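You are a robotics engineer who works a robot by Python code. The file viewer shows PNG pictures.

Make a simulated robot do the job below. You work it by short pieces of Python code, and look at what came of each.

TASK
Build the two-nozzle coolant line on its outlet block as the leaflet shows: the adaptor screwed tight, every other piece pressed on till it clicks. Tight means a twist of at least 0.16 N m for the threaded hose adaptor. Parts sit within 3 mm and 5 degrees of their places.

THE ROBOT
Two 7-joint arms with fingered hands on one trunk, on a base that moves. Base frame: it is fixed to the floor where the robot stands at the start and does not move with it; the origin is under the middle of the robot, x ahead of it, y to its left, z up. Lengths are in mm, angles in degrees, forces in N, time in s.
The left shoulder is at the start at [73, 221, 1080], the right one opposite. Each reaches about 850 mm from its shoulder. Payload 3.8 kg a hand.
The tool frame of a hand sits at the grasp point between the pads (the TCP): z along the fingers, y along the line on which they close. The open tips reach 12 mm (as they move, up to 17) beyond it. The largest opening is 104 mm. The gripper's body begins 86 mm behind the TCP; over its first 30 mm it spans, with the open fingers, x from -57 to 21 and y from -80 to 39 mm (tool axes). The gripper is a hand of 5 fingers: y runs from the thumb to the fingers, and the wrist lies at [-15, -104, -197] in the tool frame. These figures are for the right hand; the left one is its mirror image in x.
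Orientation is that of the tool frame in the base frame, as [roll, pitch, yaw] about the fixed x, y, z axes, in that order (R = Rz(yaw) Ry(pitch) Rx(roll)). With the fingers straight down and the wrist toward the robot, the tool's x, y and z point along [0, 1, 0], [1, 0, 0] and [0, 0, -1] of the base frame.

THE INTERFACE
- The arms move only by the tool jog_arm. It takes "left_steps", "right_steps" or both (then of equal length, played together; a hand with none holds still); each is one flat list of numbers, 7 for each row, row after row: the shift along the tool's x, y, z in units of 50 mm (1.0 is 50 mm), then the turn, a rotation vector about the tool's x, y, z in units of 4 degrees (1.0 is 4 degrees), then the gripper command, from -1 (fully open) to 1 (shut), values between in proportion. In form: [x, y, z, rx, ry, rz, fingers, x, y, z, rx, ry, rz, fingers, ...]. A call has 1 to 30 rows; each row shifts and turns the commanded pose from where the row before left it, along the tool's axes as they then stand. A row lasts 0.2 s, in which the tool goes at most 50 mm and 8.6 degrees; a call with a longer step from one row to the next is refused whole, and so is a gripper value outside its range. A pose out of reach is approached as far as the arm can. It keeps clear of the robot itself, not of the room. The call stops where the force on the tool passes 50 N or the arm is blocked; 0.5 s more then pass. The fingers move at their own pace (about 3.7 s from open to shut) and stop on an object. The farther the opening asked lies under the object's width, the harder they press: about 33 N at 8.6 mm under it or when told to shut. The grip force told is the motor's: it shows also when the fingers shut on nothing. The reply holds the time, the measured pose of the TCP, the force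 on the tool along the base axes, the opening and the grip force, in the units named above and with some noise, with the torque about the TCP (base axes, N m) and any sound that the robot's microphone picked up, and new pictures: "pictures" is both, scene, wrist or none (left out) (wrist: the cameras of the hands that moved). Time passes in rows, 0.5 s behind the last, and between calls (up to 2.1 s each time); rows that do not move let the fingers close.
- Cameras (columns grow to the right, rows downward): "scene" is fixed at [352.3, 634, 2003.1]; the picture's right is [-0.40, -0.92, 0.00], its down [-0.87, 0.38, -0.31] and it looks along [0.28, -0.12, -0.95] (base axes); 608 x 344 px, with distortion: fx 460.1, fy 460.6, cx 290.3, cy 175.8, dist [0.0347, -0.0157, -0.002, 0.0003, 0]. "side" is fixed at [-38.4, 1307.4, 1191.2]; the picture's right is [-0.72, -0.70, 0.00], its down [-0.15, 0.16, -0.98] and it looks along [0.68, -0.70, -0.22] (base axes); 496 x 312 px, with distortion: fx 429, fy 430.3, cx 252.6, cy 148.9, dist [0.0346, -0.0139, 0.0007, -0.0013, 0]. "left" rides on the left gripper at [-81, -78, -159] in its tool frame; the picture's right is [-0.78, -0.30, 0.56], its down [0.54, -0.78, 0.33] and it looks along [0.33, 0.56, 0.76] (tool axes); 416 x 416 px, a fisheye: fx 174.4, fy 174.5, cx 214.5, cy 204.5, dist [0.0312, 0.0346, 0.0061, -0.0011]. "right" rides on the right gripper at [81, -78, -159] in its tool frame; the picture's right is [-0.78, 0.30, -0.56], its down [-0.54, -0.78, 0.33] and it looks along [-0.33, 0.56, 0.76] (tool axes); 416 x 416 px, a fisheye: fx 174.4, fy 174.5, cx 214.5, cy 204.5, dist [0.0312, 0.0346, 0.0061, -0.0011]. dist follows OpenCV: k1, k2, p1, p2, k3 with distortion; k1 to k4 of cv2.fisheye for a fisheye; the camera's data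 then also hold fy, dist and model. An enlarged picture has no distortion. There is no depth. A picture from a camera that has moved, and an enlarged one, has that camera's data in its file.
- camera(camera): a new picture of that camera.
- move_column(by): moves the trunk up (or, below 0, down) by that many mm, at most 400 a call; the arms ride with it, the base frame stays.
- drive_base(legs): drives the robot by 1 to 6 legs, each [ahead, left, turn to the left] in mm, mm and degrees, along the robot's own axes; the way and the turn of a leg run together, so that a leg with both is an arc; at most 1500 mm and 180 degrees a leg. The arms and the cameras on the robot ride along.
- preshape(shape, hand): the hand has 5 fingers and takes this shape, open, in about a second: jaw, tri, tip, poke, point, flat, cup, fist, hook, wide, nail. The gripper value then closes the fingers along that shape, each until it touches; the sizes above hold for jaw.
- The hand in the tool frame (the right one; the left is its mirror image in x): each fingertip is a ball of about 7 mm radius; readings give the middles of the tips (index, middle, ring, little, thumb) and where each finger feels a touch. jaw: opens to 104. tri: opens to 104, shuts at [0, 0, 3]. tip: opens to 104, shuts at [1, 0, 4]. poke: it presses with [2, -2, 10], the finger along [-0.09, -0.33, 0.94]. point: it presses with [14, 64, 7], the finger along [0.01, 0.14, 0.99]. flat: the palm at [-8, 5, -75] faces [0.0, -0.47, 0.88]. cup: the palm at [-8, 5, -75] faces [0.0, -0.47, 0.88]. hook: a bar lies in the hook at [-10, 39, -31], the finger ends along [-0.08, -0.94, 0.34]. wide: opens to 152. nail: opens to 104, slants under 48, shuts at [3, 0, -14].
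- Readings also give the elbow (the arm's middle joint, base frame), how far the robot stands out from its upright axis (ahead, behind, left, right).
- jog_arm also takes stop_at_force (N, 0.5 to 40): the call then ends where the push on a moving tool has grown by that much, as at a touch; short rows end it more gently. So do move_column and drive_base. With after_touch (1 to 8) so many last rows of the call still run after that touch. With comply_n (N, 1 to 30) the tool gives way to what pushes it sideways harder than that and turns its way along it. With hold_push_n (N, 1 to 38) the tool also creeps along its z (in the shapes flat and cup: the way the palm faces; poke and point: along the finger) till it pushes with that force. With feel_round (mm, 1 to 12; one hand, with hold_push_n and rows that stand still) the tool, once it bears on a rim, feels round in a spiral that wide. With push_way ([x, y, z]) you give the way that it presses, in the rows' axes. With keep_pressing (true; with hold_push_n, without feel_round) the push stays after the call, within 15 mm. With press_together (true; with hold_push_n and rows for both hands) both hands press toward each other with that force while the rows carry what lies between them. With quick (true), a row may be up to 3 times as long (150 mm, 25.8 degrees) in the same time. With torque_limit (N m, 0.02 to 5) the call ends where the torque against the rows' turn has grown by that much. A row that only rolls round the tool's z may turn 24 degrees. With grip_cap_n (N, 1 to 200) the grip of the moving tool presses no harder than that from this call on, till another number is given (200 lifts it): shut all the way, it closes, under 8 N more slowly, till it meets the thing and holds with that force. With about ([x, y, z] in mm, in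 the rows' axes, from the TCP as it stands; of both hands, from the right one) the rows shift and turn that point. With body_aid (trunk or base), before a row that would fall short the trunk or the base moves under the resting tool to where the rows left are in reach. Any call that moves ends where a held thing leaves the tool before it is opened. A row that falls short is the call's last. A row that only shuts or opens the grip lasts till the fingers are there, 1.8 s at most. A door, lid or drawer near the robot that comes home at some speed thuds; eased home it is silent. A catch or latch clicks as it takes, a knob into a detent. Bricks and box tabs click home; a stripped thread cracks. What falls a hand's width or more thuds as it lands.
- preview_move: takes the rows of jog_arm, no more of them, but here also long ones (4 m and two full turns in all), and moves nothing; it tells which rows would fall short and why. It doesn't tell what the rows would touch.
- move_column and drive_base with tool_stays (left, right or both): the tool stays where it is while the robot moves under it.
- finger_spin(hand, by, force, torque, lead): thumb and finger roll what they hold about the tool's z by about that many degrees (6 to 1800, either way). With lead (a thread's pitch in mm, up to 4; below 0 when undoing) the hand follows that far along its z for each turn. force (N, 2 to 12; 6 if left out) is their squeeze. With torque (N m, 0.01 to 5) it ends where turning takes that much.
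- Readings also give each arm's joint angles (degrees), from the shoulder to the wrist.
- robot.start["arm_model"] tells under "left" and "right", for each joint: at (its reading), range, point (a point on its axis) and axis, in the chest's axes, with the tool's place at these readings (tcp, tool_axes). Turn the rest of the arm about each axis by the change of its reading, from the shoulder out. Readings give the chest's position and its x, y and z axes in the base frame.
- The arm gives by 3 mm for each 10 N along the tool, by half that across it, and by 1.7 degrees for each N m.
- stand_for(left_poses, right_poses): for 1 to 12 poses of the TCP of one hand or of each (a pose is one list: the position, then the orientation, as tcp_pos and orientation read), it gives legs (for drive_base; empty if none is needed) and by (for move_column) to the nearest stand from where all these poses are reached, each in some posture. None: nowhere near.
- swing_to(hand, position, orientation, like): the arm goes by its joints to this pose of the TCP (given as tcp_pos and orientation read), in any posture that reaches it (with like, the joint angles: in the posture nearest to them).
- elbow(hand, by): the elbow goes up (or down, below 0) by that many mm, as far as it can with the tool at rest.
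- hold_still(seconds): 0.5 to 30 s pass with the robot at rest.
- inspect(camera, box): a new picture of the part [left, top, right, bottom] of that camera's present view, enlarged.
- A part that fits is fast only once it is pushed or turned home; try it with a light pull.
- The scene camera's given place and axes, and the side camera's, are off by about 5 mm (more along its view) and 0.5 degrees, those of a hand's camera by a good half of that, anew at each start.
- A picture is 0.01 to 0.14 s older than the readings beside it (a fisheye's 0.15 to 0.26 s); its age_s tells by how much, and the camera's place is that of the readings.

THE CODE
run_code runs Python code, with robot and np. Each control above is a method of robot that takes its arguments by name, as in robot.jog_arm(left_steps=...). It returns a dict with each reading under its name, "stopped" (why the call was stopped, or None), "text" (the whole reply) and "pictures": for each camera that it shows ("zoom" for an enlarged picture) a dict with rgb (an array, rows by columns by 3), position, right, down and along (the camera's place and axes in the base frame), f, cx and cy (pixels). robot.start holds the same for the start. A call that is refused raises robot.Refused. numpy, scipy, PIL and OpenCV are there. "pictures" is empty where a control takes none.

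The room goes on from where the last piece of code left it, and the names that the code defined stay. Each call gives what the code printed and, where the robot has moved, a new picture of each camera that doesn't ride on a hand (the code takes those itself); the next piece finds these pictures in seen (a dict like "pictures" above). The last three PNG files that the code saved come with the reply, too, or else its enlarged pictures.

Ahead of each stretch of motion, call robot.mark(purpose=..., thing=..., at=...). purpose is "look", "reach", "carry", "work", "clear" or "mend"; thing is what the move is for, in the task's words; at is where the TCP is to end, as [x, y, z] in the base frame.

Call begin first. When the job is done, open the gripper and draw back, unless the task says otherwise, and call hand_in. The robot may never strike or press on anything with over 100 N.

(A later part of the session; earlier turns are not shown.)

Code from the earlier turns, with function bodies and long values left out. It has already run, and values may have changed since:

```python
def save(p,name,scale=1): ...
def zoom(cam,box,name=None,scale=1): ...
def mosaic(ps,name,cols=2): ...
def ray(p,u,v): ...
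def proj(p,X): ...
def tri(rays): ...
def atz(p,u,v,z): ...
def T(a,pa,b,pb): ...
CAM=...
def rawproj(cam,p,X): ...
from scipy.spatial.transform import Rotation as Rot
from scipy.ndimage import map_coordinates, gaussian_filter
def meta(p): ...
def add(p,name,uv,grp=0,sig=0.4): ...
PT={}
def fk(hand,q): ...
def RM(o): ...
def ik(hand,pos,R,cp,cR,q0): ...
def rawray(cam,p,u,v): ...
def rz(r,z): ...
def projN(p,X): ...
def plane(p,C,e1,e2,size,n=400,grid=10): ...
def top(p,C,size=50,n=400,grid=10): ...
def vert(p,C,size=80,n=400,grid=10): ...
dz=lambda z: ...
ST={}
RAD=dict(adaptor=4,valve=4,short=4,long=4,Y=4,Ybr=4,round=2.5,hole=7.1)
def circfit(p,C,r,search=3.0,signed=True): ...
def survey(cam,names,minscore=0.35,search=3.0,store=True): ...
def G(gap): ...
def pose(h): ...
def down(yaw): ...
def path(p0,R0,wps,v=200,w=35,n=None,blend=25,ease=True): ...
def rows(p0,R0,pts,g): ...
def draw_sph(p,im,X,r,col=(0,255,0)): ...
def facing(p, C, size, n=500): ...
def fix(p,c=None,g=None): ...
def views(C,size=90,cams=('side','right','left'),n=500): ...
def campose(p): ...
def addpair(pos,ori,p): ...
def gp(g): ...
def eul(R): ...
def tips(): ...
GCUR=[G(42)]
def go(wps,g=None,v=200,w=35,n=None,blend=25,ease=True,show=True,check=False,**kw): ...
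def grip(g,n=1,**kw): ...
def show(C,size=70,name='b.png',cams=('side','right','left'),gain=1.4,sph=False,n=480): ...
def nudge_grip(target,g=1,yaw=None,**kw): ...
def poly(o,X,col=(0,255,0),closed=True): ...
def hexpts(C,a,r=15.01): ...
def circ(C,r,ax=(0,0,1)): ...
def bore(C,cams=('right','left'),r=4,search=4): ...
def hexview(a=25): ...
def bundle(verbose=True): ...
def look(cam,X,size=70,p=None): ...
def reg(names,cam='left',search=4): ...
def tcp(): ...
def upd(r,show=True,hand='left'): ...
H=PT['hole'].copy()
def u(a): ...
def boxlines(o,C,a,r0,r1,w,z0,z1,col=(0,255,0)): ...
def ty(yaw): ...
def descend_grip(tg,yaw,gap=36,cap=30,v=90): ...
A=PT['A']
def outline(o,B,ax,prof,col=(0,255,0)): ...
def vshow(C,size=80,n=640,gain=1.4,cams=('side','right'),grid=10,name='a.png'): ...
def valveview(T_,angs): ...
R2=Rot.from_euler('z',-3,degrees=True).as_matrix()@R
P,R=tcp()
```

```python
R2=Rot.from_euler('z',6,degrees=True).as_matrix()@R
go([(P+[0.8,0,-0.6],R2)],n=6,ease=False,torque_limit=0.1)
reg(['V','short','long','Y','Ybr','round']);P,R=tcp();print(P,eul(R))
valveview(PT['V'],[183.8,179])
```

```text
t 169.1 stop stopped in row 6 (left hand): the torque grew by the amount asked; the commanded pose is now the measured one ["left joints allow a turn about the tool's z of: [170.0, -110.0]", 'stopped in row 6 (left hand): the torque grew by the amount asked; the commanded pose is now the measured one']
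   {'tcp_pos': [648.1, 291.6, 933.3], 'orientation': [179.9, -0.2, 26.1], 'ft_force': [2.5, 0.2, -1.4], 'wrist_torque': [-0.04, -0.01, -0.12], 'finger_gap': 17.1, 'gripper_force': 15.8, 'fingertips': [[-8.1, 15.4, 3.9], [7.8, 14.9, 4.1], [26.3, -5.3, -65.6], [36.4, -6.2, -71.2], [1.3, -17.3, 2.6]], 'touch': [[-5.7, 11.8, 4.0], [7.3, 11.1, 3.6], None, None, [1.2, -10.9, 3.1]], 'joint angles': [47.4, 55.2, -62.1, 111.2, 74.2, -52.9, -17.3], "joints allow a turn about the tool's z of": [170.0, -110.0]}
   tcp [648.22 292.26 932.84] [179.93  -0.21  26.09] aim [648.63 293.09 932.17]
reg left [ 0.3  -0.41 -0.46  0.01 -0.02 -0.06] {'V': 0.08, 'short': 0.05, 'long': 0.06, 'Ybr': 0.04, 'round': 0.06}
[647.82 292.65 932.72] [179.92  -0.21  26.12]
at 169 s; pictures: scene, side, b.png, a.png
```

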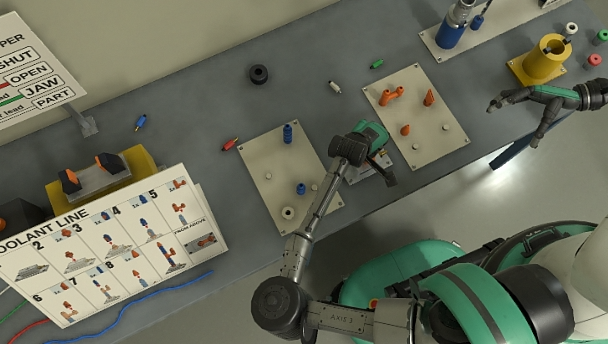

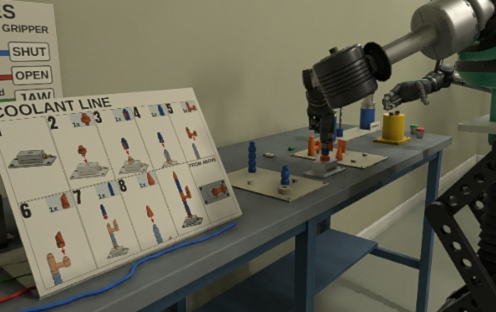

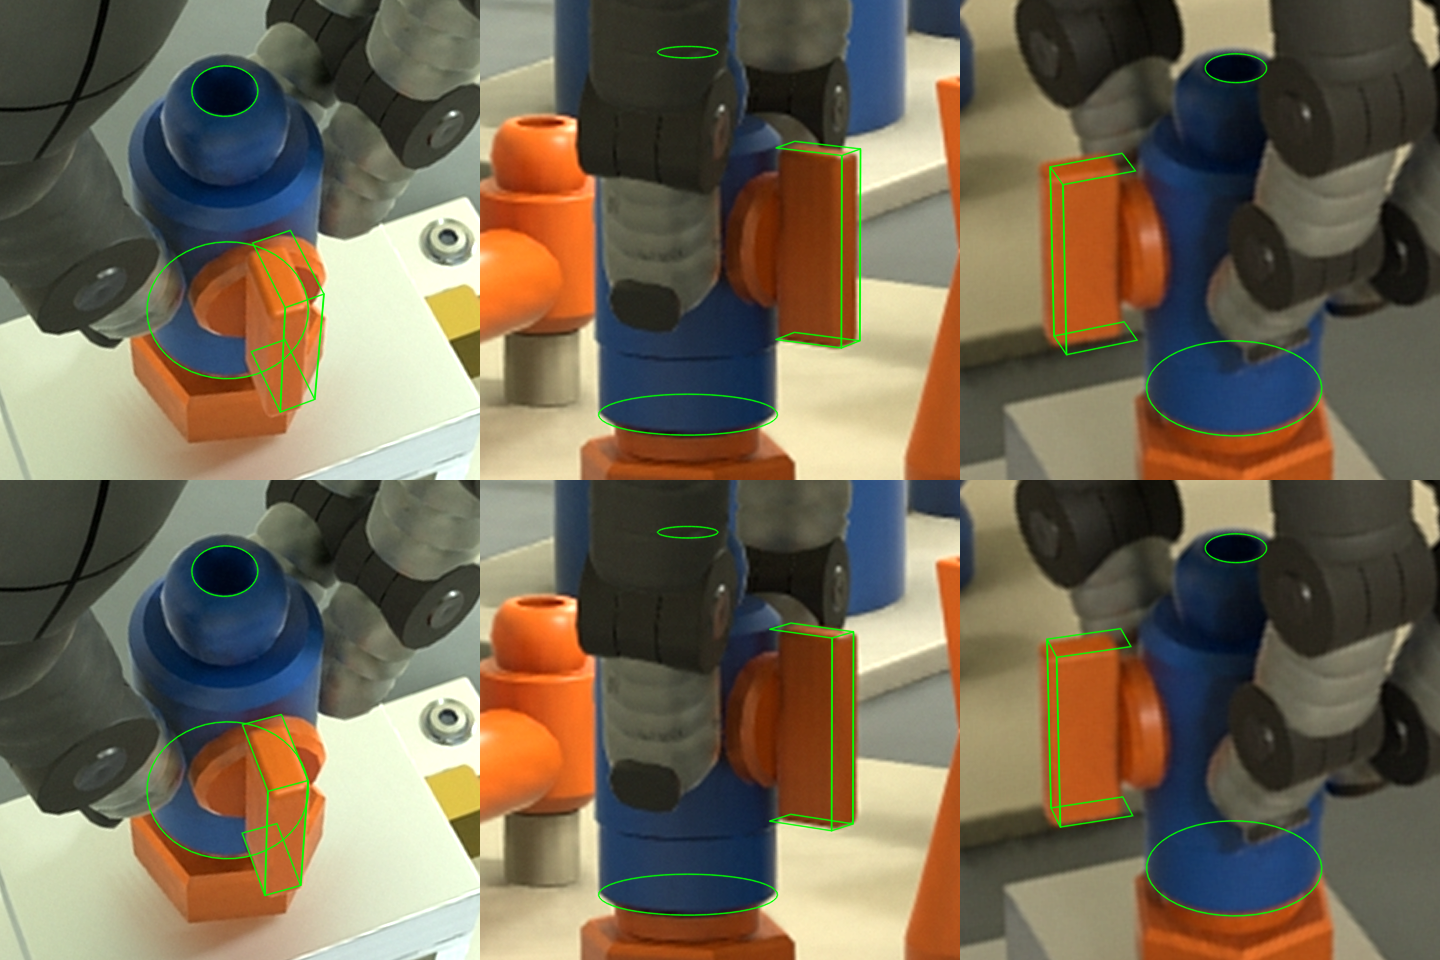

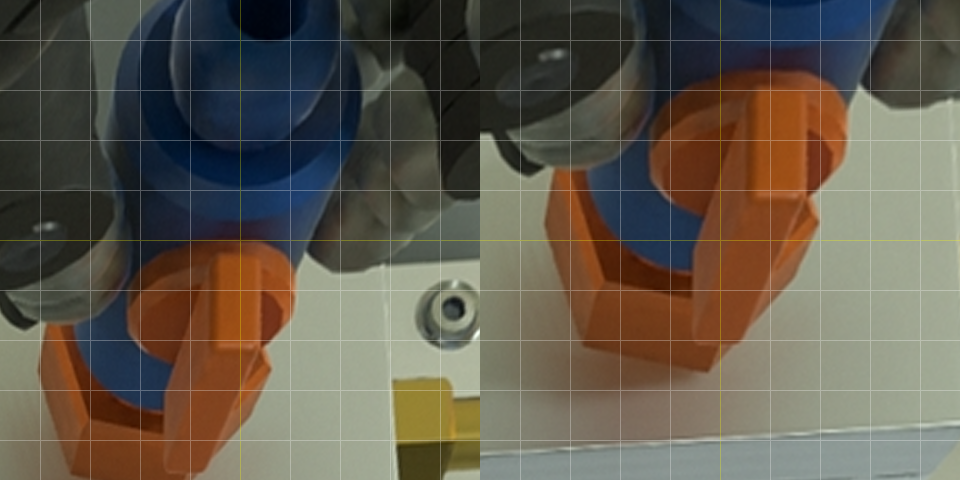

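```python
Vt=PT['V'];tip=Vt+u(179.3)*25.8-dz(24)
ps=[look('left',tip,45),look('right',Vt-dz(24)+u(180)*8,75),look('side',Vt-dz(24)+u(180)*8,50)]
V=[vert(ps[0],tip,20,700,1),vert(ps[1],Vt-dz(24),70,700,5)]
for o in V: o['rgb']=np.clip(o['rgb']*1.5,0,255).astype(np.uint8)
mosaic(V,'a.png',2)
for p in ps:
    d=tip-fix(p)['position'];print(p['cam'],np.degrees(np.arctan2(d[1],d[0])),d)
pb=look('left',H,130);pv=look('left',Vt-dz(12),45)
mosaic([top(pb,H,90,720,10),top(pv,Vt-dz(11),36,720,5)],'b.png',2)
```

```text
left -22.260770616520173 [  85.15  -34.85 -159.97]
right 75.25153357597246 [ 109.61  416.37 -256.67]
side -56.8041501201974 [  664.27 -1015.26  -262.86]
at 169 s; pictures: a.png, b.png
```

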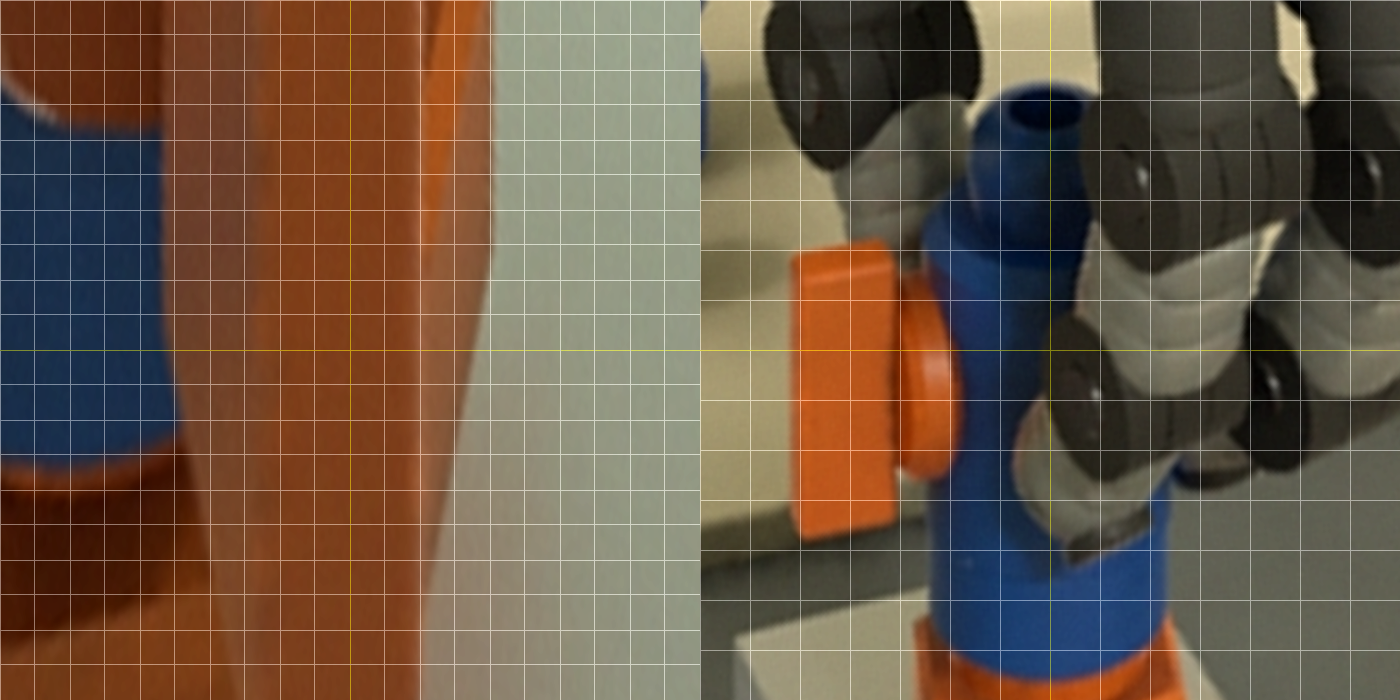

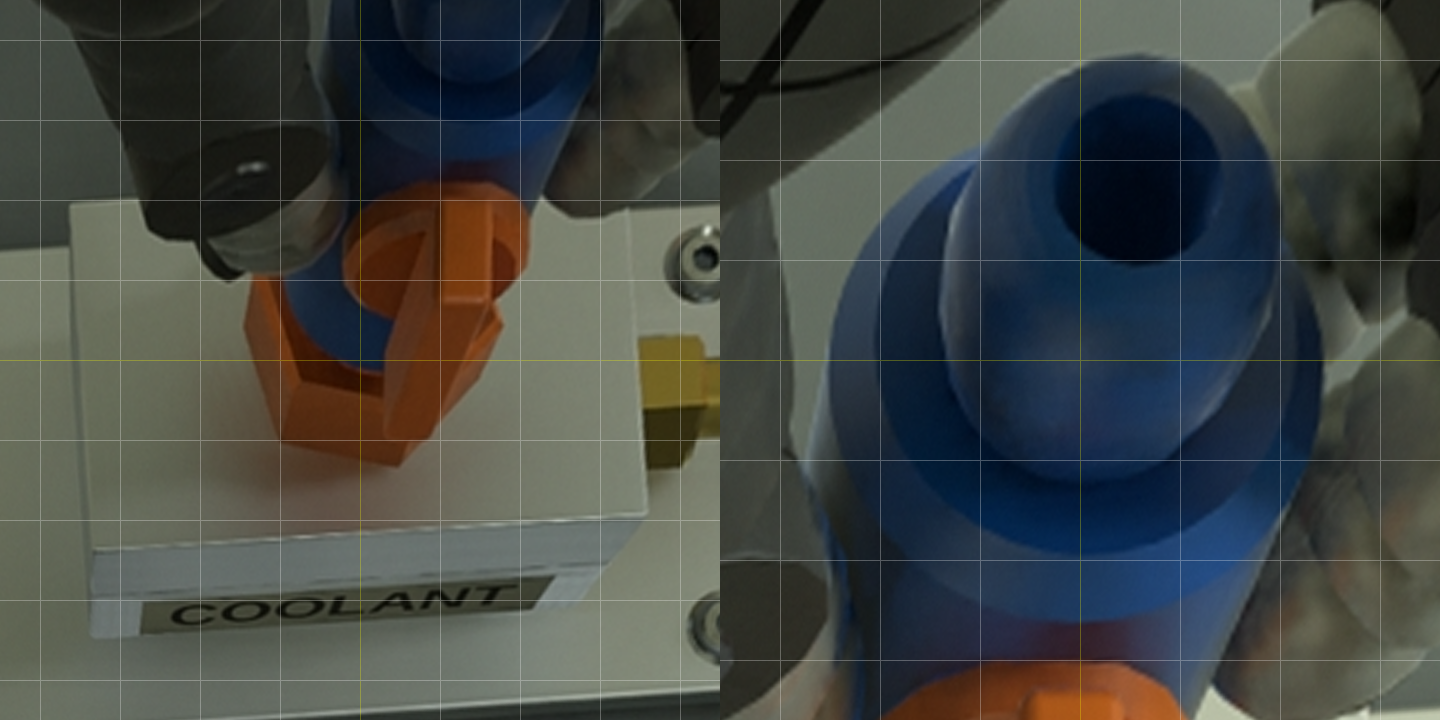

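```python
robot.mark(purpose='mend',thing='valve',at=[648.3,292.6,946])
R2=Rot.from_euler('z',-4.3,degrees=True).as_matrix()@R
go([(P+[0.6,0,0.5],R2),(P+[0.6,0,13],R2)],v=8,w=10,ease=False,blend=0.2,stop_at_force=24,grip_cap_n=20)
reg(['short','long','Y','Ybr','round']);P,R=tcp();print(P,eul(R))
vshow(A+dz(20),96,768)
```

```text
t 171.4 stop None ["left joints allow a turn about the tool's z of: [160.0, -110.0]", 'heard: pop']
   {'tcp_pos': [647.6, 291.7, 946.0], 'orientation': [179.8, -0.3, 22.1], 'ft_force': [1.0, 0.4, -0.3], 'wrist_torque': [-0.01, 0.02, -0.02], 'finger_gap': 16.6, 'gripper_force': 20.2, 'fingertips': [[-8.9, 15.6, 4.1], [10.4, 12.5, 3.4], [26.3, -5.3, -65.6], [36.4, -6.2, -71.2], [-4.6, -16.3, 3.0]], 'touch': [[-7.1, 12.5, 3.8], [6.3, 10.3, 3.7], None, None, [-4.2, -11.7, 2.3]], 'joint angles': [48.9, 54.9, -61.2, 110.6, 78.6, -55.4, -22.6], "joints allow a turn about the tool's z of": [160.0, -110.0]}
   tcp [648.17 291.72 945.94] [179.84  -0.23  22.12] aim [648.42 292.65 945.72]
reg left [ 0.73  1.01  0.61 -0.05  0.04  0.01] {'short': 0.07, 'long': 0.04, 'Ybr': 0.05, 'round': 0.1}
[648.59 292.6  944.57] [179.95  -0.15  22.15]
at 171 s; pictures: scene, side, a.png
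```

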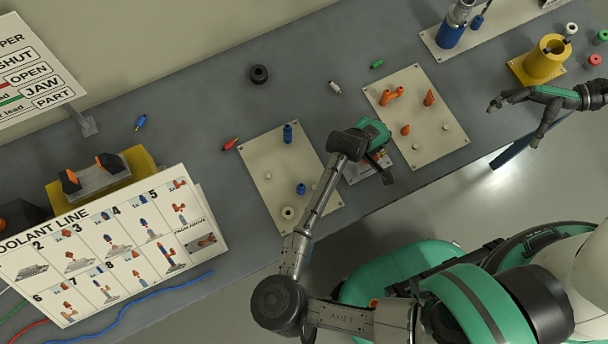

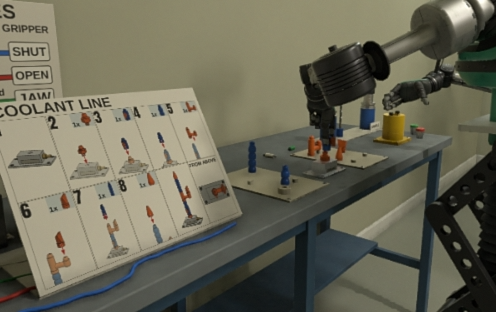

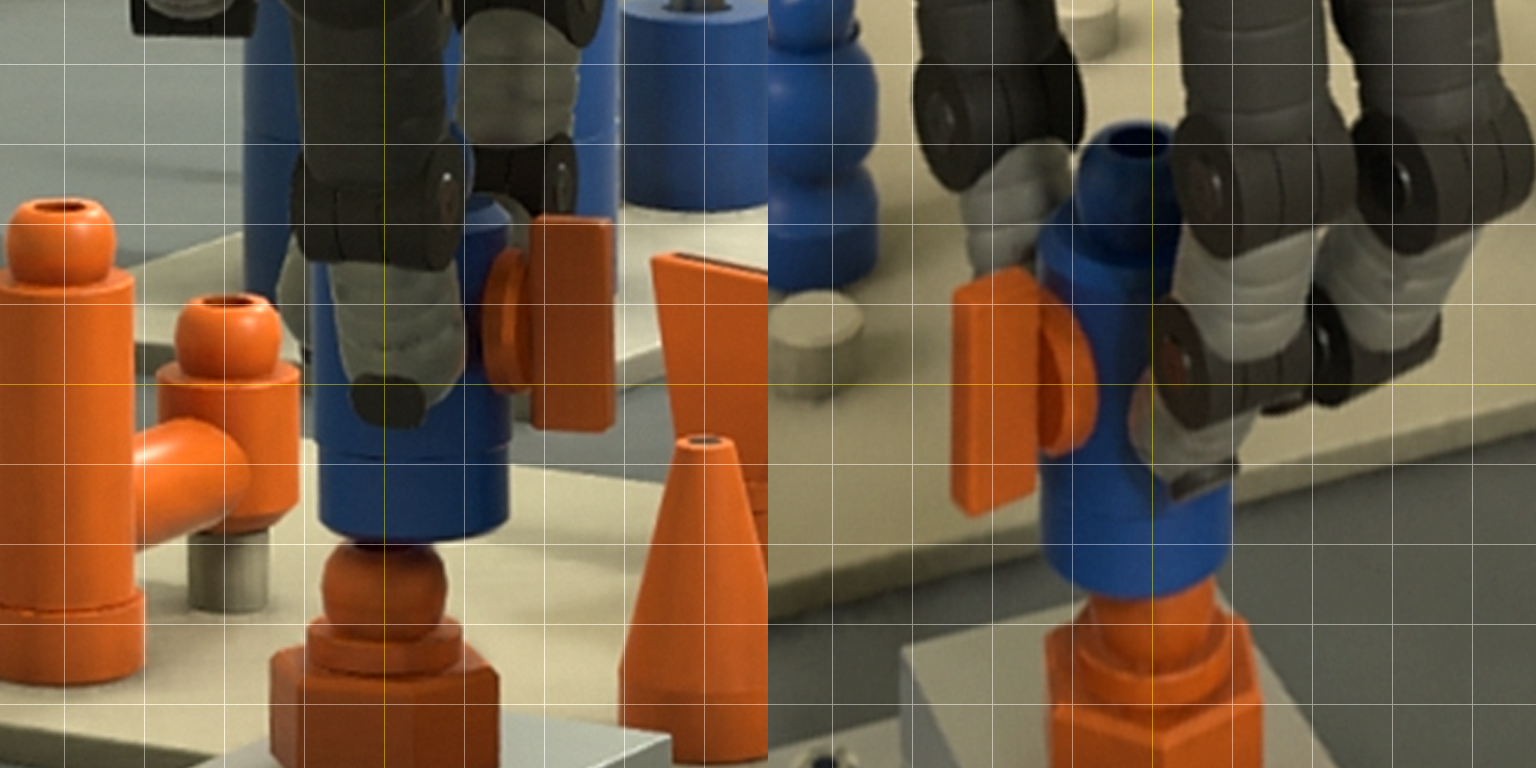

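```python
grip(1,n=2,grip_cap_n=12)
reg(['short','long','Y','Ybr','round']);reg(['long','Y','Ybr','short'],'right');P,R=tcp();print(P,eul(R))
def edgeoff(cam,C,r,hz=3,search=6,sides=(1,-1)):
    size=2*(r+search+3);n=int(size*10)
    p=look(cam,C,size*(1.1 if cam in CAM else 1.5));im=np.log(vert(p,C,size,n,0)['rgb'].astype(float)+15)
    k=n/size;c0=(n-1)/2;band=im[int(c0-hz*k):int(c0+hz*k)]
    g=np.linalg.norm(np.gradient(gaussian_filter(band,(3,1.5,0)),axis=1),axis=2);g=np.sqrt(g).mean(0)
    offs=np.arange(-search,search,.05)
    sc=sum(np.interp(c0+(offs+s*r)*k,np.arange(n),g) for s in sides)
    o=offs[sc.argmax()];d=np.array(C)-fix(p)['position'];d[2]=0;d/=np.linalg.norm(d)
    return o,np.array([d[1],-d[0]])
def cyl(C,r,hz=3,search=6,cams=('side','right')):
    C=np.array(C,float)
    for it in range(2):
        m=[edgeoff(c,C,r,hz,search if it==0 else 1.5) for c in cams]
        d=np.linalg.lstsq(np.array([a for _,a in m]),np.array([o for o,_ in m]),rcond=None)[0];C=C+[d[0],d[1],0]
        if it==0: print('   offs',[round(o,2) for o,_ in m])
    return C
B=cyl(A+dz(8),12);print('socket',B-A)
vshow(A+dz(20),96,768,name='c.png')
T_=B+dz(44.5);X,_=bore(T_,('left',));print(X-A)
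valveview(X,[183.8,190])
```

```text
t 172.3 stop None ["left joints allow a turn about the tool's z of: [160.0, -110.0]"]
   {'tcp_pos': [648.0, 291.9, 945.6], 'orientation': [179.8, -0.3, 22.1], 'ft_force': [0.1, -0.3, 0.0], 'mean force': [0.03, -0.12, -0.31], 'wrist_torque': [-0.03, 0.01, -0.02], 'finger_gap': 16.3, 'gripper_force': 11.2, 'fingertips': [[-9.2, 15.5, 4.5], [8.9, 14.4, 3.4], [26.3, -5.3, -65.6], [36.4, -6.2, -71.2], [0.3, -17.0, 2.9]], 'touch': [[-5.4, 11.0, 4.5], [6.4, 9.6, 4.3], None, None, [-0.4, -12.3, 3.7]], 'joint angles': [48.9, 54.9, -61.2, 110.5, 78.6, -55.4, -22.6], "joints allow a turn about the tool's z of": [160.0, -110.0]}
   tcp [648.54 291.9  945.56] [179.85  -0.21  22.13]
reg left [ 0.59  0.19 -1.26 -0.03  0.02  0.03] {'short': 0.04, 'long': 0.1, 'Ybr': 0.04, 'round': 0.08}
reg right [ 0.11 -0.34  0.38 -0.06  0.04 -0.01] {'long': 0.1, 'Y': 0.03, 'Ybr': 0.02, 'short': 0.11}
[647.92 292.67 946.02] [179.95  -0.14  22.15]
   offs [np.float64(1.45), np.float64(-1.45)]
socket [-1.5 -0.1  8. ]
   left [647.97 292.27 966.34] 0.59
[-0.2 -0.1 52.5]
at 172 s; pictures: scene, side, c.png, b.png, a.png
```

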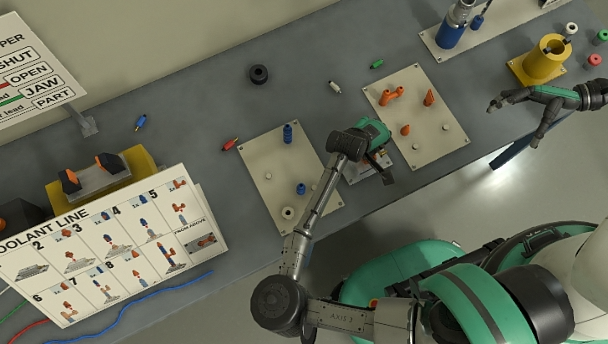

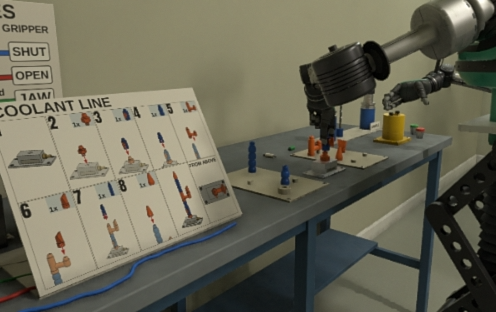

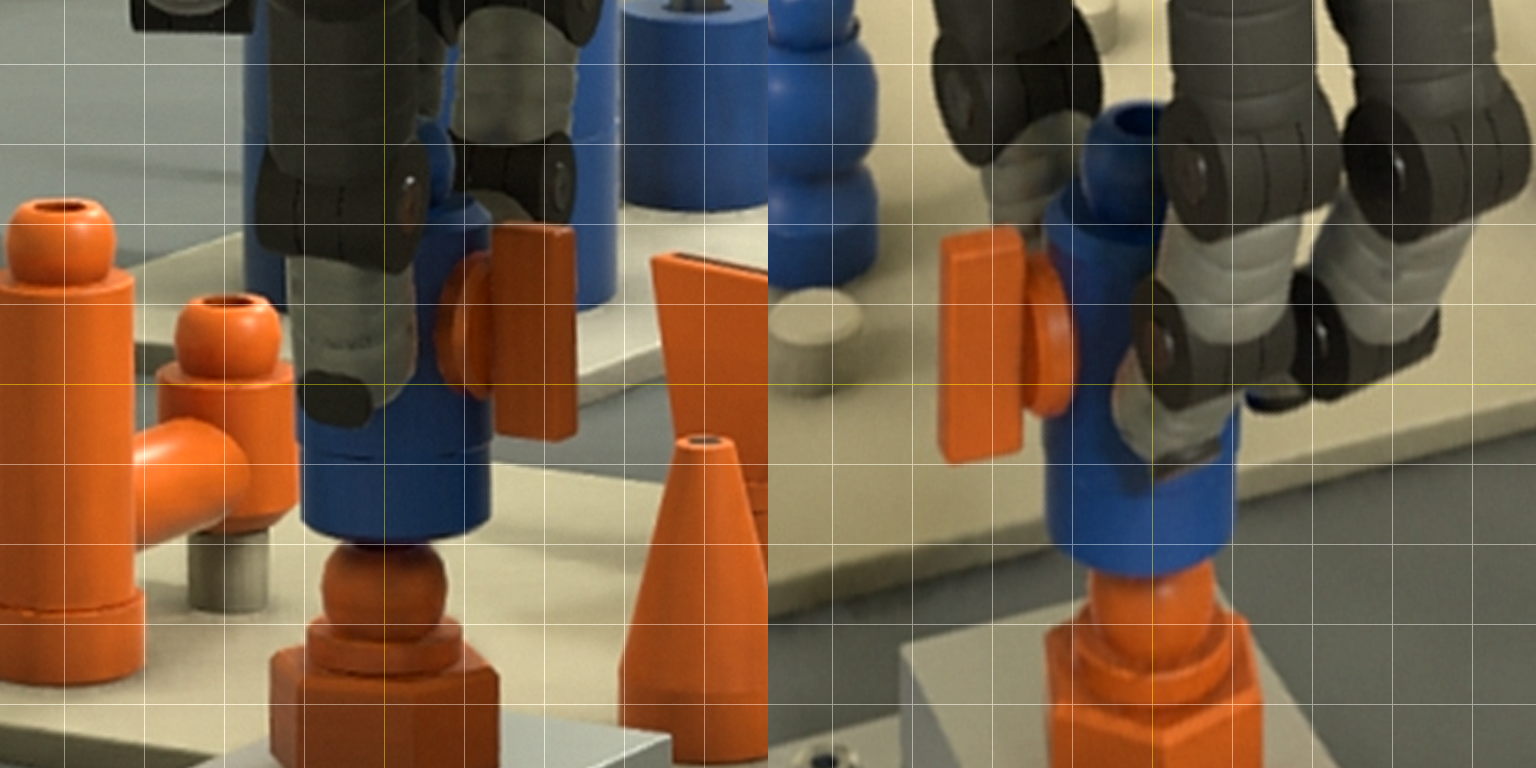

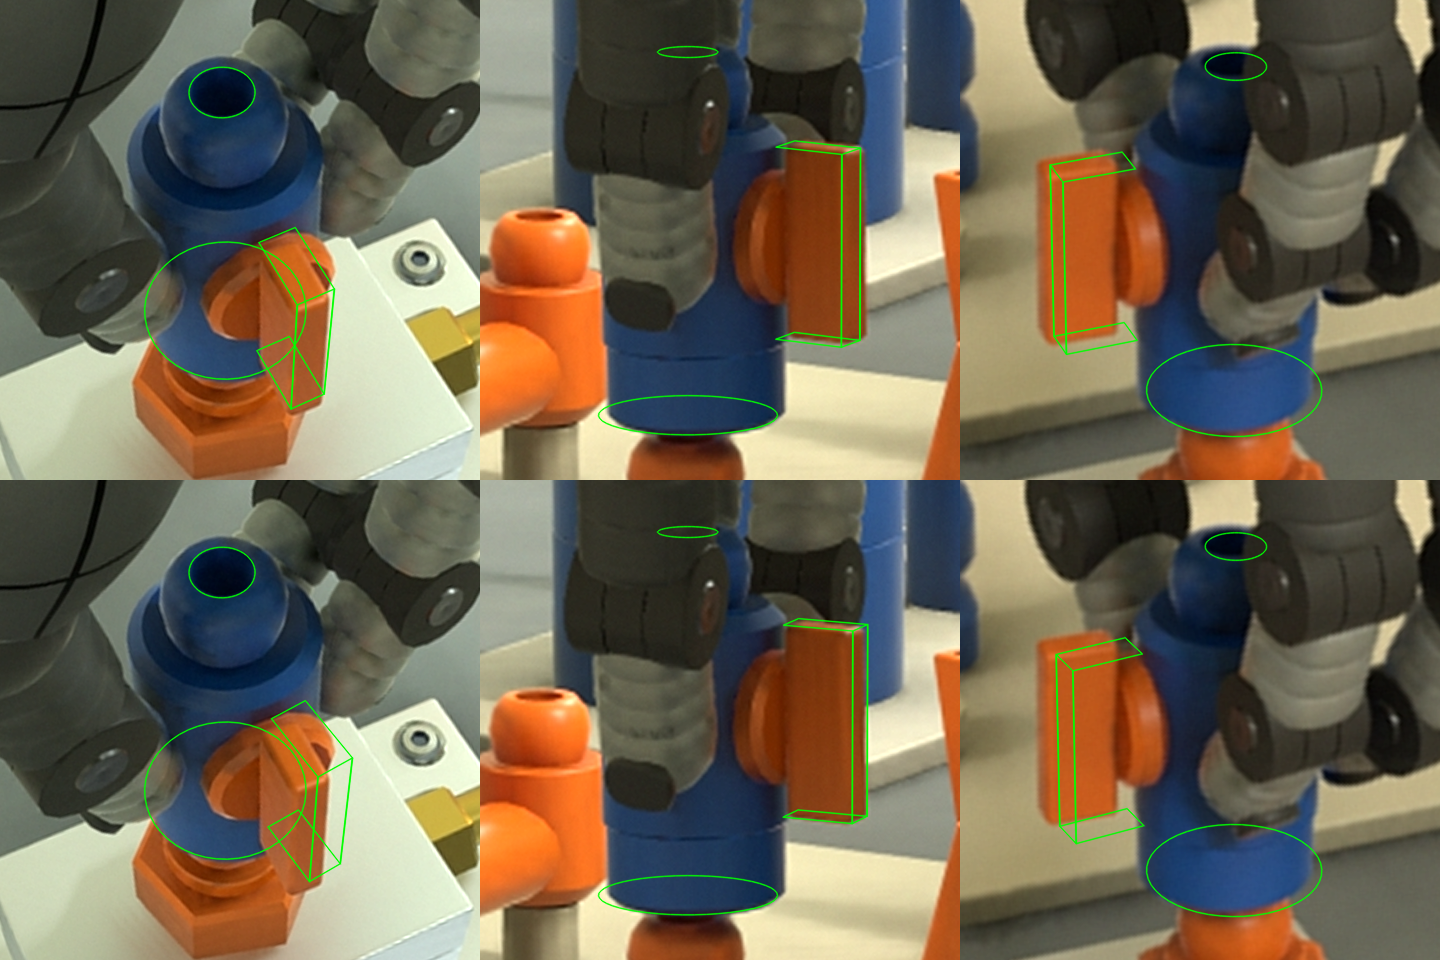

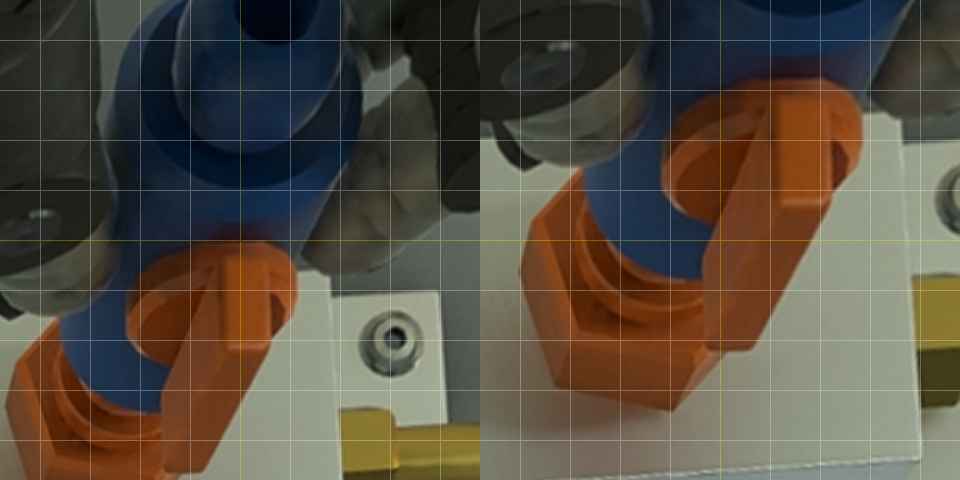

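```python
def rotz(a): return Rot.from_euler('z',a,degrees=True).as_matrix()
R2=rotz(2.7)@R
robot.mark(purpose='mend',thing='valve',at=[649.2,292.7,931.5])
go([(P+[1.35,0.1,-1],R2),(P+[1.35,0.1,-8],R2)],v=10,w=10,ease=False,blend=0.2,stop_at_force=4)
reg(['short','long','Y','Ybr','round']);P,R=tcp();print(P,eul(R))
B=cyl(A+dz(0),12);print('socket',B-A)
X,_=bore(A+dz(44.5),('left',));print(X-A)
valveview(X,[183.8])
```

```text
t 173.6 stop None ["left joints allow a turn about the tool's z of: [170.0, -110.0]"]
   {'tcp_pos': [649.2, 292.5, 938.0], 'orientation': [179.9, -0.2, 24.5], 'ft_force': [0.4, -0.6, -0.2], 'wrist_torque': [-0.05, 0.01, 0.02], 'finger_gap': 18.8, 'gripper_force': 8.2, 'fingertips': [[-9.2, 15.5, 4.5], [8.9, 14.0, 2.9], [26.3, -5.3, -65.6], [36.4, -6.2, -71.2], [0.5, -18.2, 3.2]], 'touch': [[-5.7, 11.1, 3.3], [5.4, 11.8, 2.3], None, None, [-1.2, -12.1, 2.9]], 'joint angles': [48.0, 54.9, -61.5, 110.5, 76.3, -54.1, -19.9], "joints allow a turn about the tool's z of": [170.0, -110.0]}
   tcp [649.09 292.69 937.71] [179.89  -0.19  24.47] aim [649.27 292.77 938.02]
reg left [-1.22 -0.28 -1.26 -0.02 -0.01  0.07] {'short': 0.12, 'long': 0.12, 'Ybr': 0.09, 'round': 0.08}
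[649.35 293.23 939.18] [179.91  -0.23  24.4 ]
   offs [np.float64(-0.25), np.float64(-0.45)]
socket [-0.24  0.88  0.  ]
   left [650.18 292.17 958.34] 0.6
[ 2.  -0.2 44.5]
at 174 s; pictures: scene, side, b.png, a.png
```

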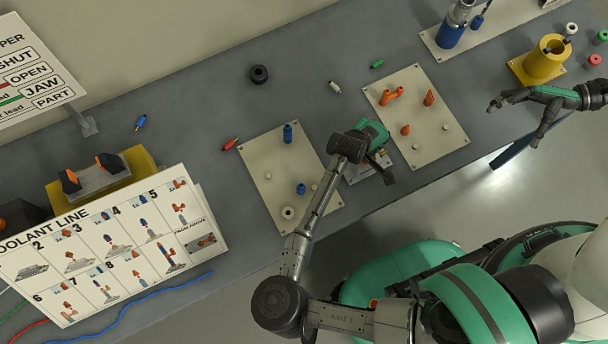

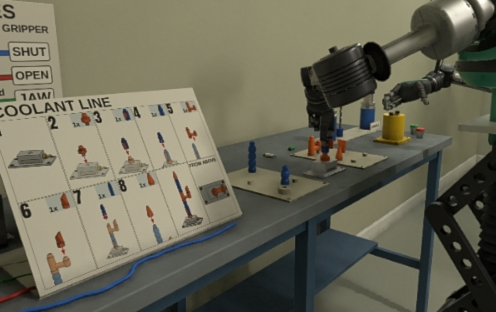

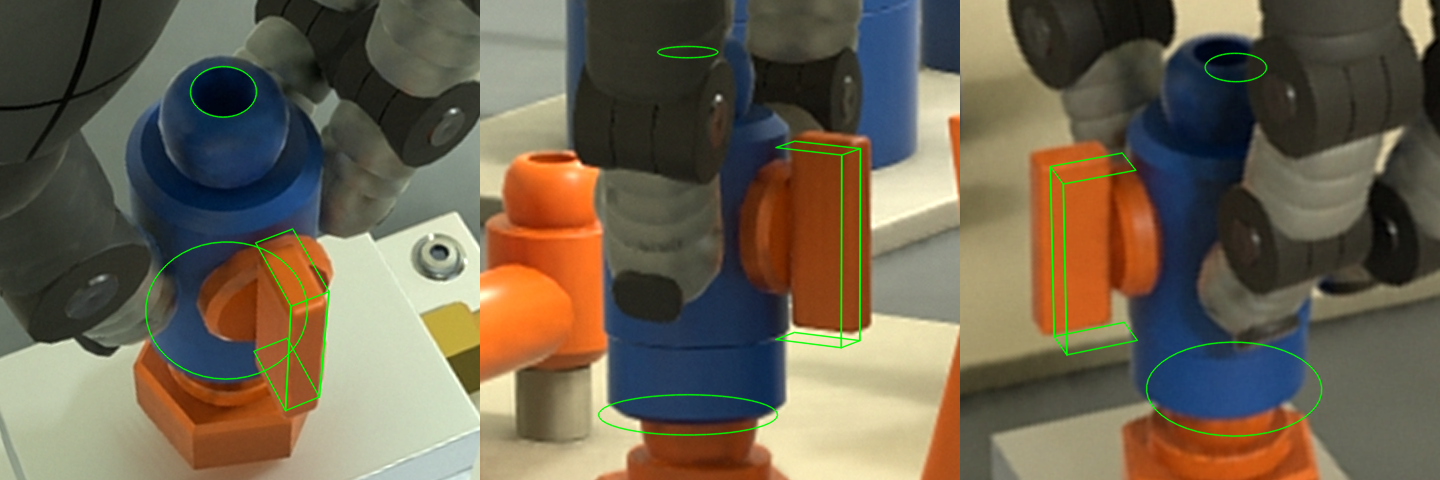

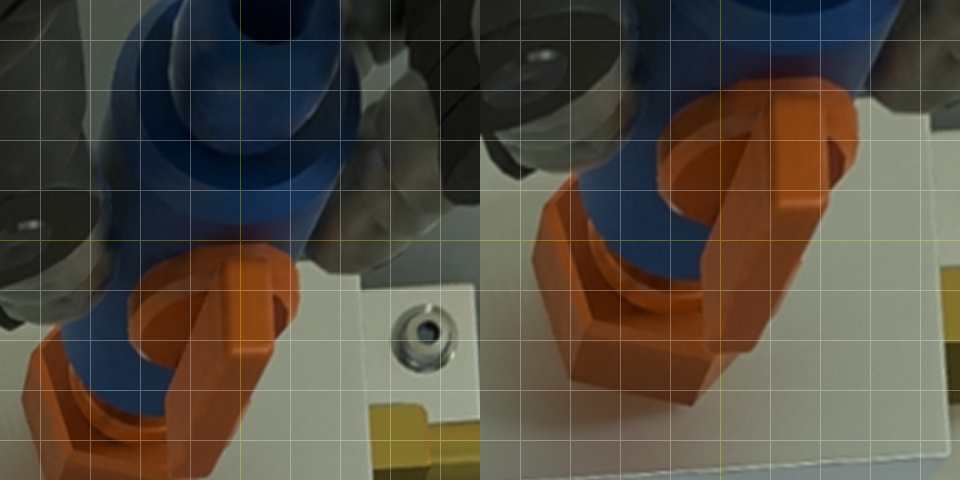

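```python
R2=rotz(1.0)@R
go([(P+[0,-0.5,-1],R2),(P+[0,-0.5,-10],R2)],v=8,w=10,ease=False,blend=0.2,stop_at_force=13,grip_cap_n=13)
reg(['short','long','Y','Ybr','round','V']);P,R=tcp();print(P,eul(R))
valveview(PT['V'],[183.8])
```

```text
t 175.3 stop None ["left joints allow a turn about the tool's z of: [170.0, -110.0]", 'heard: snap']
   {'tcp_pos': [649.3, 292.2, 931.7], 'orientation': [179.8, -0.3, 25.6], 'ft_force': [-0.8, 0.8, 6.0], 'wrist_torque': [-0.03, -0.04, -0.02], 'finger_gap': 19.1, 'gripper_force': 13.1, 'fingertips': [[-6.9, 15.5, 3.4], [9.3, 14.2, 2.8], [26.3, -5.3, -65.6], [36.4, -6.2, -71.2], [0.3, -17.1, 3.7]], 'touch': [[-6.0, 10.4, 3.4], [5.8, 9.9, 4.0], None, None, [-0.9, -12.2, 3.2]], 'joint angles': [47.2, 54.7, -61.8, 110.4, 74.5, -53.0, -18.3], "joints allow a turn about the tool's z of": [170.0, -110.0]}
   tcp [650.02 292.45 932.37] [179.76  -0.31  25.65] aim [649.35 292.73 929.18]
reg left [ 1.3  -0.   -0.34  0.02  0.01  0.05] {'short': 0.03, 'long': 0.23, 'Ybr': 0.09, 'round': 0.22, 'V': 0.69}
[649.48 292.68 932.57] [179.73  -0.33  25.64]
at 175 s; pictures: scene, side, b.png, a.png
```

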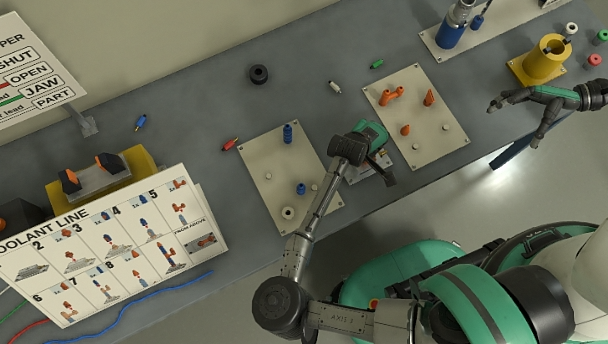

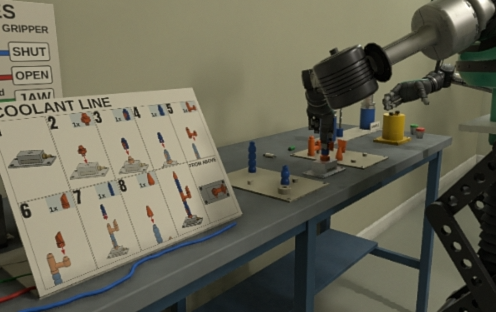

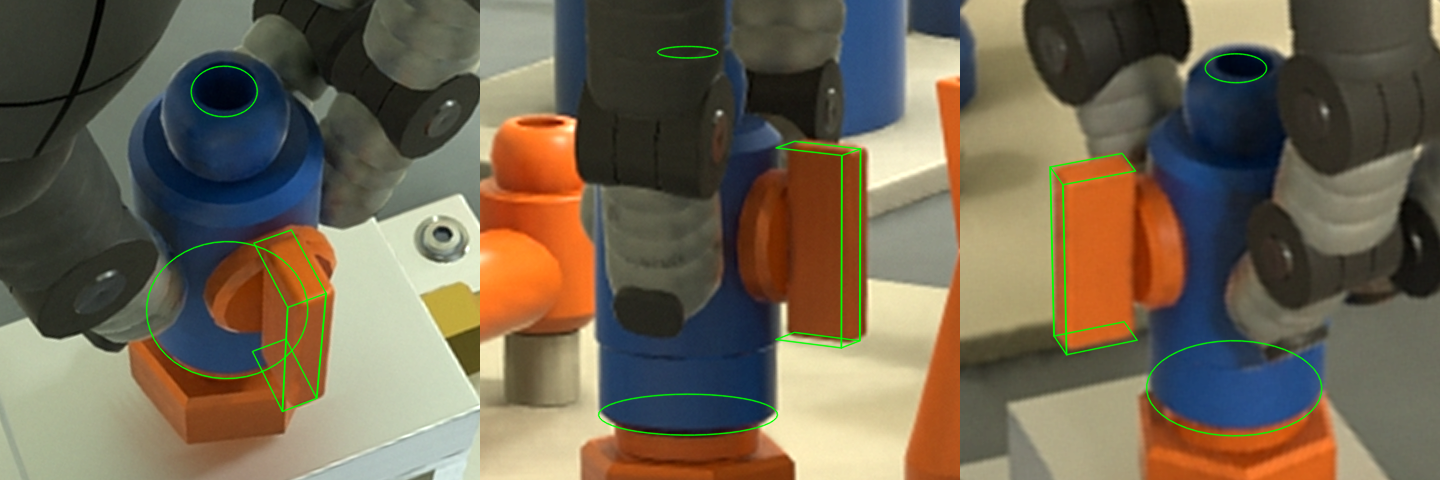

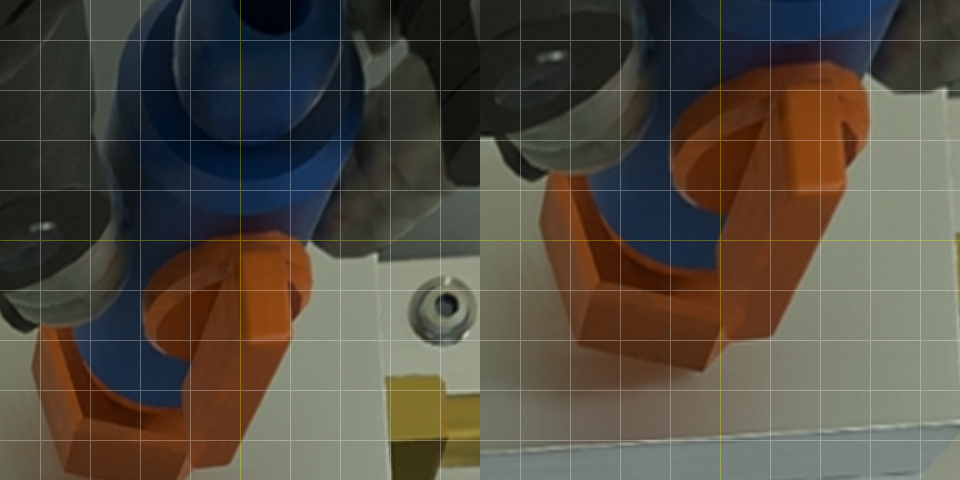

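```python
robot.mark(purpose='work',thing='valve',at=[649,292.7,934])
def pull(d,dxy=(0,0)):
    P,R=tcp();rl=rows(P,R,[(P+[dxy[0],dxy[1],d*.5],R),(P+[dxy[0],dxy[1],d],R)],1)+[0,0,0,0,0,0,1]*2
    return upd(robot.jog_arm(left_steps=rl))
pull(4.8,(-0.6,0))
reg(['short','long','Y','Ybr','round']);reg(['long','Y','Ybr','short'],'right');P,R=tcp();print(P,eul(R))
print(bore(PT['V'])[0]-PT['V'])
vshow(A+dz(20),96,768)
```

```text
t 176.2 stop None ["left joints allow a turn about the tool's z of: [170.0, -110.0]"]
   {'tcp_pos': [650.0, 292.1, 932.5], 'orientation': [179.9, -0.2, 25.6], 'ft_force': [-0.2, 0.4, 0.3], 'mean force': [0.2, 0.0, -0.67], 'wrist_torque': [-0.06, -0.08, -0.02], 'finger_gap': 18.7, 'gripper_force': 13.4, 'fingertips': [[-9.2, 14.7, 4.1], [9.3, 14.2, 2.8], [26.3, -5.3, -65.6], [36.4, -6.2, -71.2], [0.3, -17.1, 3.7]], 'touch': [[-6.4, 12.2, 4.3], [6.0, 9.8, 3.3], None, None, [-1.1, -12.1, 3.2]], 'joint angles': [47.3, 54.8, -61.8, 110.6, 74.7, -53.2, -18.3], "joints allow a turn about the tool's z of": [170.0, -110.0]}
reg left [ 0.01  0.57 -0.79 -0.04  0.03  0.01] {'short': 0.15, 'long': 0.07, 'Ybr': 0.06, 'round': 0.05}
reg right [ 0.23 -0.37  0.35 -0.06  0.05 -0.  ] {'long': 0.06, 'Y': 0.06, 'Ybr': 0.06, 'short': 0.06}
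[649.35 292.73 932.53] [179.9   -0.27  25.7 ]
   right [648.28 292.97 953.64] 0.61
   left [648.38 292.27 953.64] 0.57
[-0.09 -0.01  0.35]
at 176 s; pictures: scene, side, a.png
```

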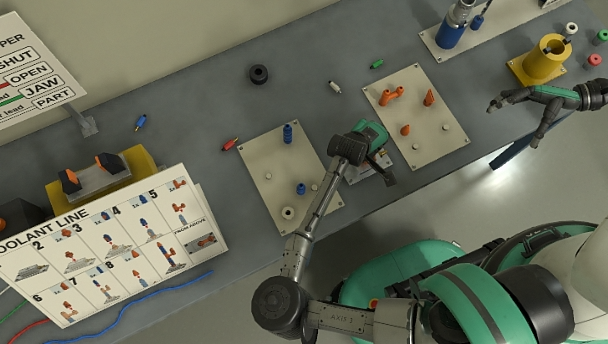

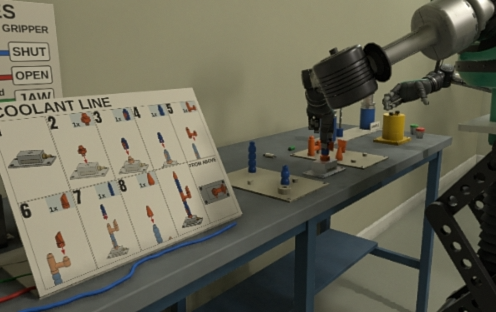

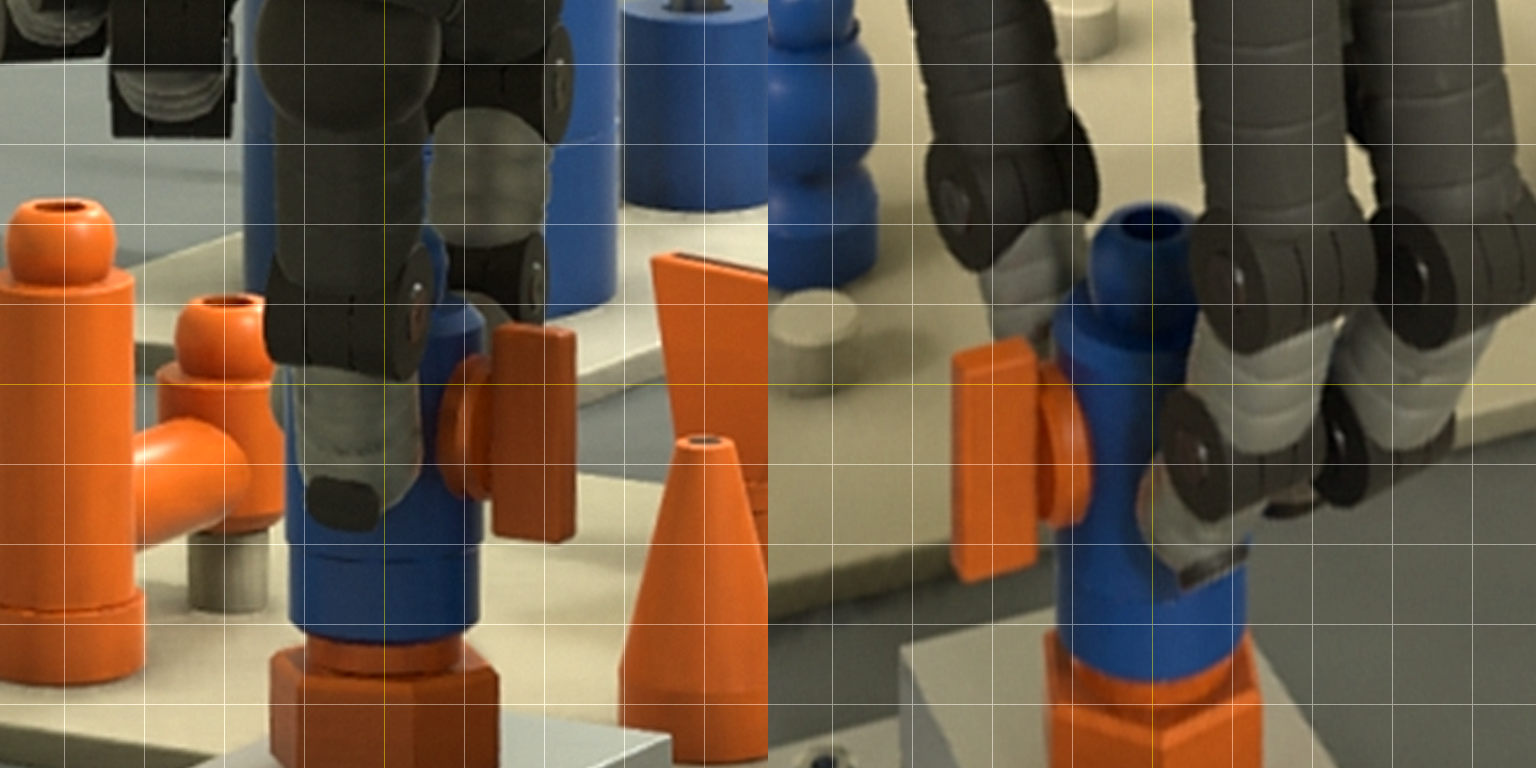

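```python
PT['V']=A+dz(40.0)
def lightpull(maxd=5,f=3):
    P,R=tcp();n=int(np.ceil(maxd/1.25))
    r=upd(robot.jog_arm(left_steps=rows(P,R,[(P+dz(maxd*(i+1)/n),R) for i in range(n)],1),stop_at_force=f))
    return r
def release_to(wps,thing_from,thing_to,at,gap=42,v=160,w=35,blend=35):
    P,R=tcp()
    pts=[(P,R),(P+dz(.5),R)]+path(P+dz(.5),R,wps,v=v,w=w,blend=blend)
    rl=rows(P,R,pts,G(gap));tx=robot.preview_move(left_steps=rl)['text']
    if not tx.startswith('every'): raise RuntimeError(tx)
    robot.mark(purpose='clear',thing=thing_from,at=[float(x) for x in P])
    upd(robot.jog_arm(left_steps=rl[:7]),False);print('released',ST['left_finger_gap'],ST['left_ft_force'])
    robot.mark(purpose='reach',thing=thing_to,at=[float(x) for x in at])
    r=upd(robot.jog_arm(left_steps=rows(P,R,pts[2:],G(gap))));GCUR[0]=G(gap);return r
r=lightpull()
if r['stopped'] and 'pop' not in r['text']:
    C=PT['short'];P,R=tcp();tg=np.array([C[0],C[1],C[2]-25+3.5])-0.3*ty(50)
    release_to([([P[0],P[1],992],28),([tg[0],tg[1],965],50),([tg[0],tg[1],922],50)],'valve','short hose',tg)
    reg(['V','short','long','Y','round']);P,R=tcp();print(P,eul(R),tg)
    show(C,90,sph=True)
    mosaic([top(look('scene',PT['V']-dz(20),90),PT['V']-dz(11)-[10,0,0],60,600,5)],'a.png',1)
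```

```text
t 177.3 stop stopped in row 3 (left hand): the force on the tool changed by as much as was asked; the commanded pose now lies on the row's line, as far along as the tool got ["left joints allow a turn about the tool's z of: [170.0, -110.0]", "stopped in row 3 (left hand): the force on the tool changed by as much as was asked; the commanded pose now lies on the row's line, as far along as the tool got"]
   {'tcp_pos': [650.0, 291.9, 932.6], 'orientation': [179.8, -0.2, 25.6], 'ft_force': [-0.8, 1.9, -0.6], 'wrist_torque': [-0.01, -0.01, -0.07], 'finger_gap': 18.6, 'gripper_force': 13.5, 'fingertips': [[-9.2, 14.7, 4.1], [9.3, 14.2, 2.8], [26.3, -5.3, -65.6], [36.4, -6.2, -71.2], [0.3, -17.1, 3.7]], 'touch': [[-6.0, 11.8, 3.8], [6.1, 10.5, 4.2], None, None, [-0.7, -12.4, 2.2]], 'joint angles': [47.2, 54.8, -61.7, 110.5, 74.6, -53.2, -18.3], "joints allow a turn about the tool's z of": [170.0, -110.0]}
released 42.3 [-0.2, 0.1, 0.0]
t 181.9 stop None ["left joints allow a turn about the tool's z of: [170.0, -160.0]"]
   {'tcp_pos': [642.6, 475.4, 922.3], 'orientation': [179.9, 0.0, 50.0], 'ft_force': [0.3, 0.3, 0.3], 'wrist_torque': [-0.02, 0.06, -0.03], 'finger_gap': 42.3, 'gripper_force': 0.1, 'fingertips': [[-9.2, 28.1, 3.6], [9.4, 27.2, 4.2], [25.6, -7.4, -55.7], [36.3, -9.1, -61.7], [-0.2, -30.2, 3.3]], 'joint angles': [35.6, 81.8, -55.9, 112.2, 84.6, -36.3, -15.5], "joints allow a turn about the tool's z of": [170.0, -160.0]}
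reg left [ 0.45  0.87 -1.31 -0.01  0.03  0.01] {'V': 0.09, 'short': 0.14, 'Y': 0.05, 'round': 0.08}
[643.4  476.4  922.81] [179.96   0.08  49.94] [644.95 475.88 884.22]
at 182 s; pictures: scene, side, b.png, a.png
```

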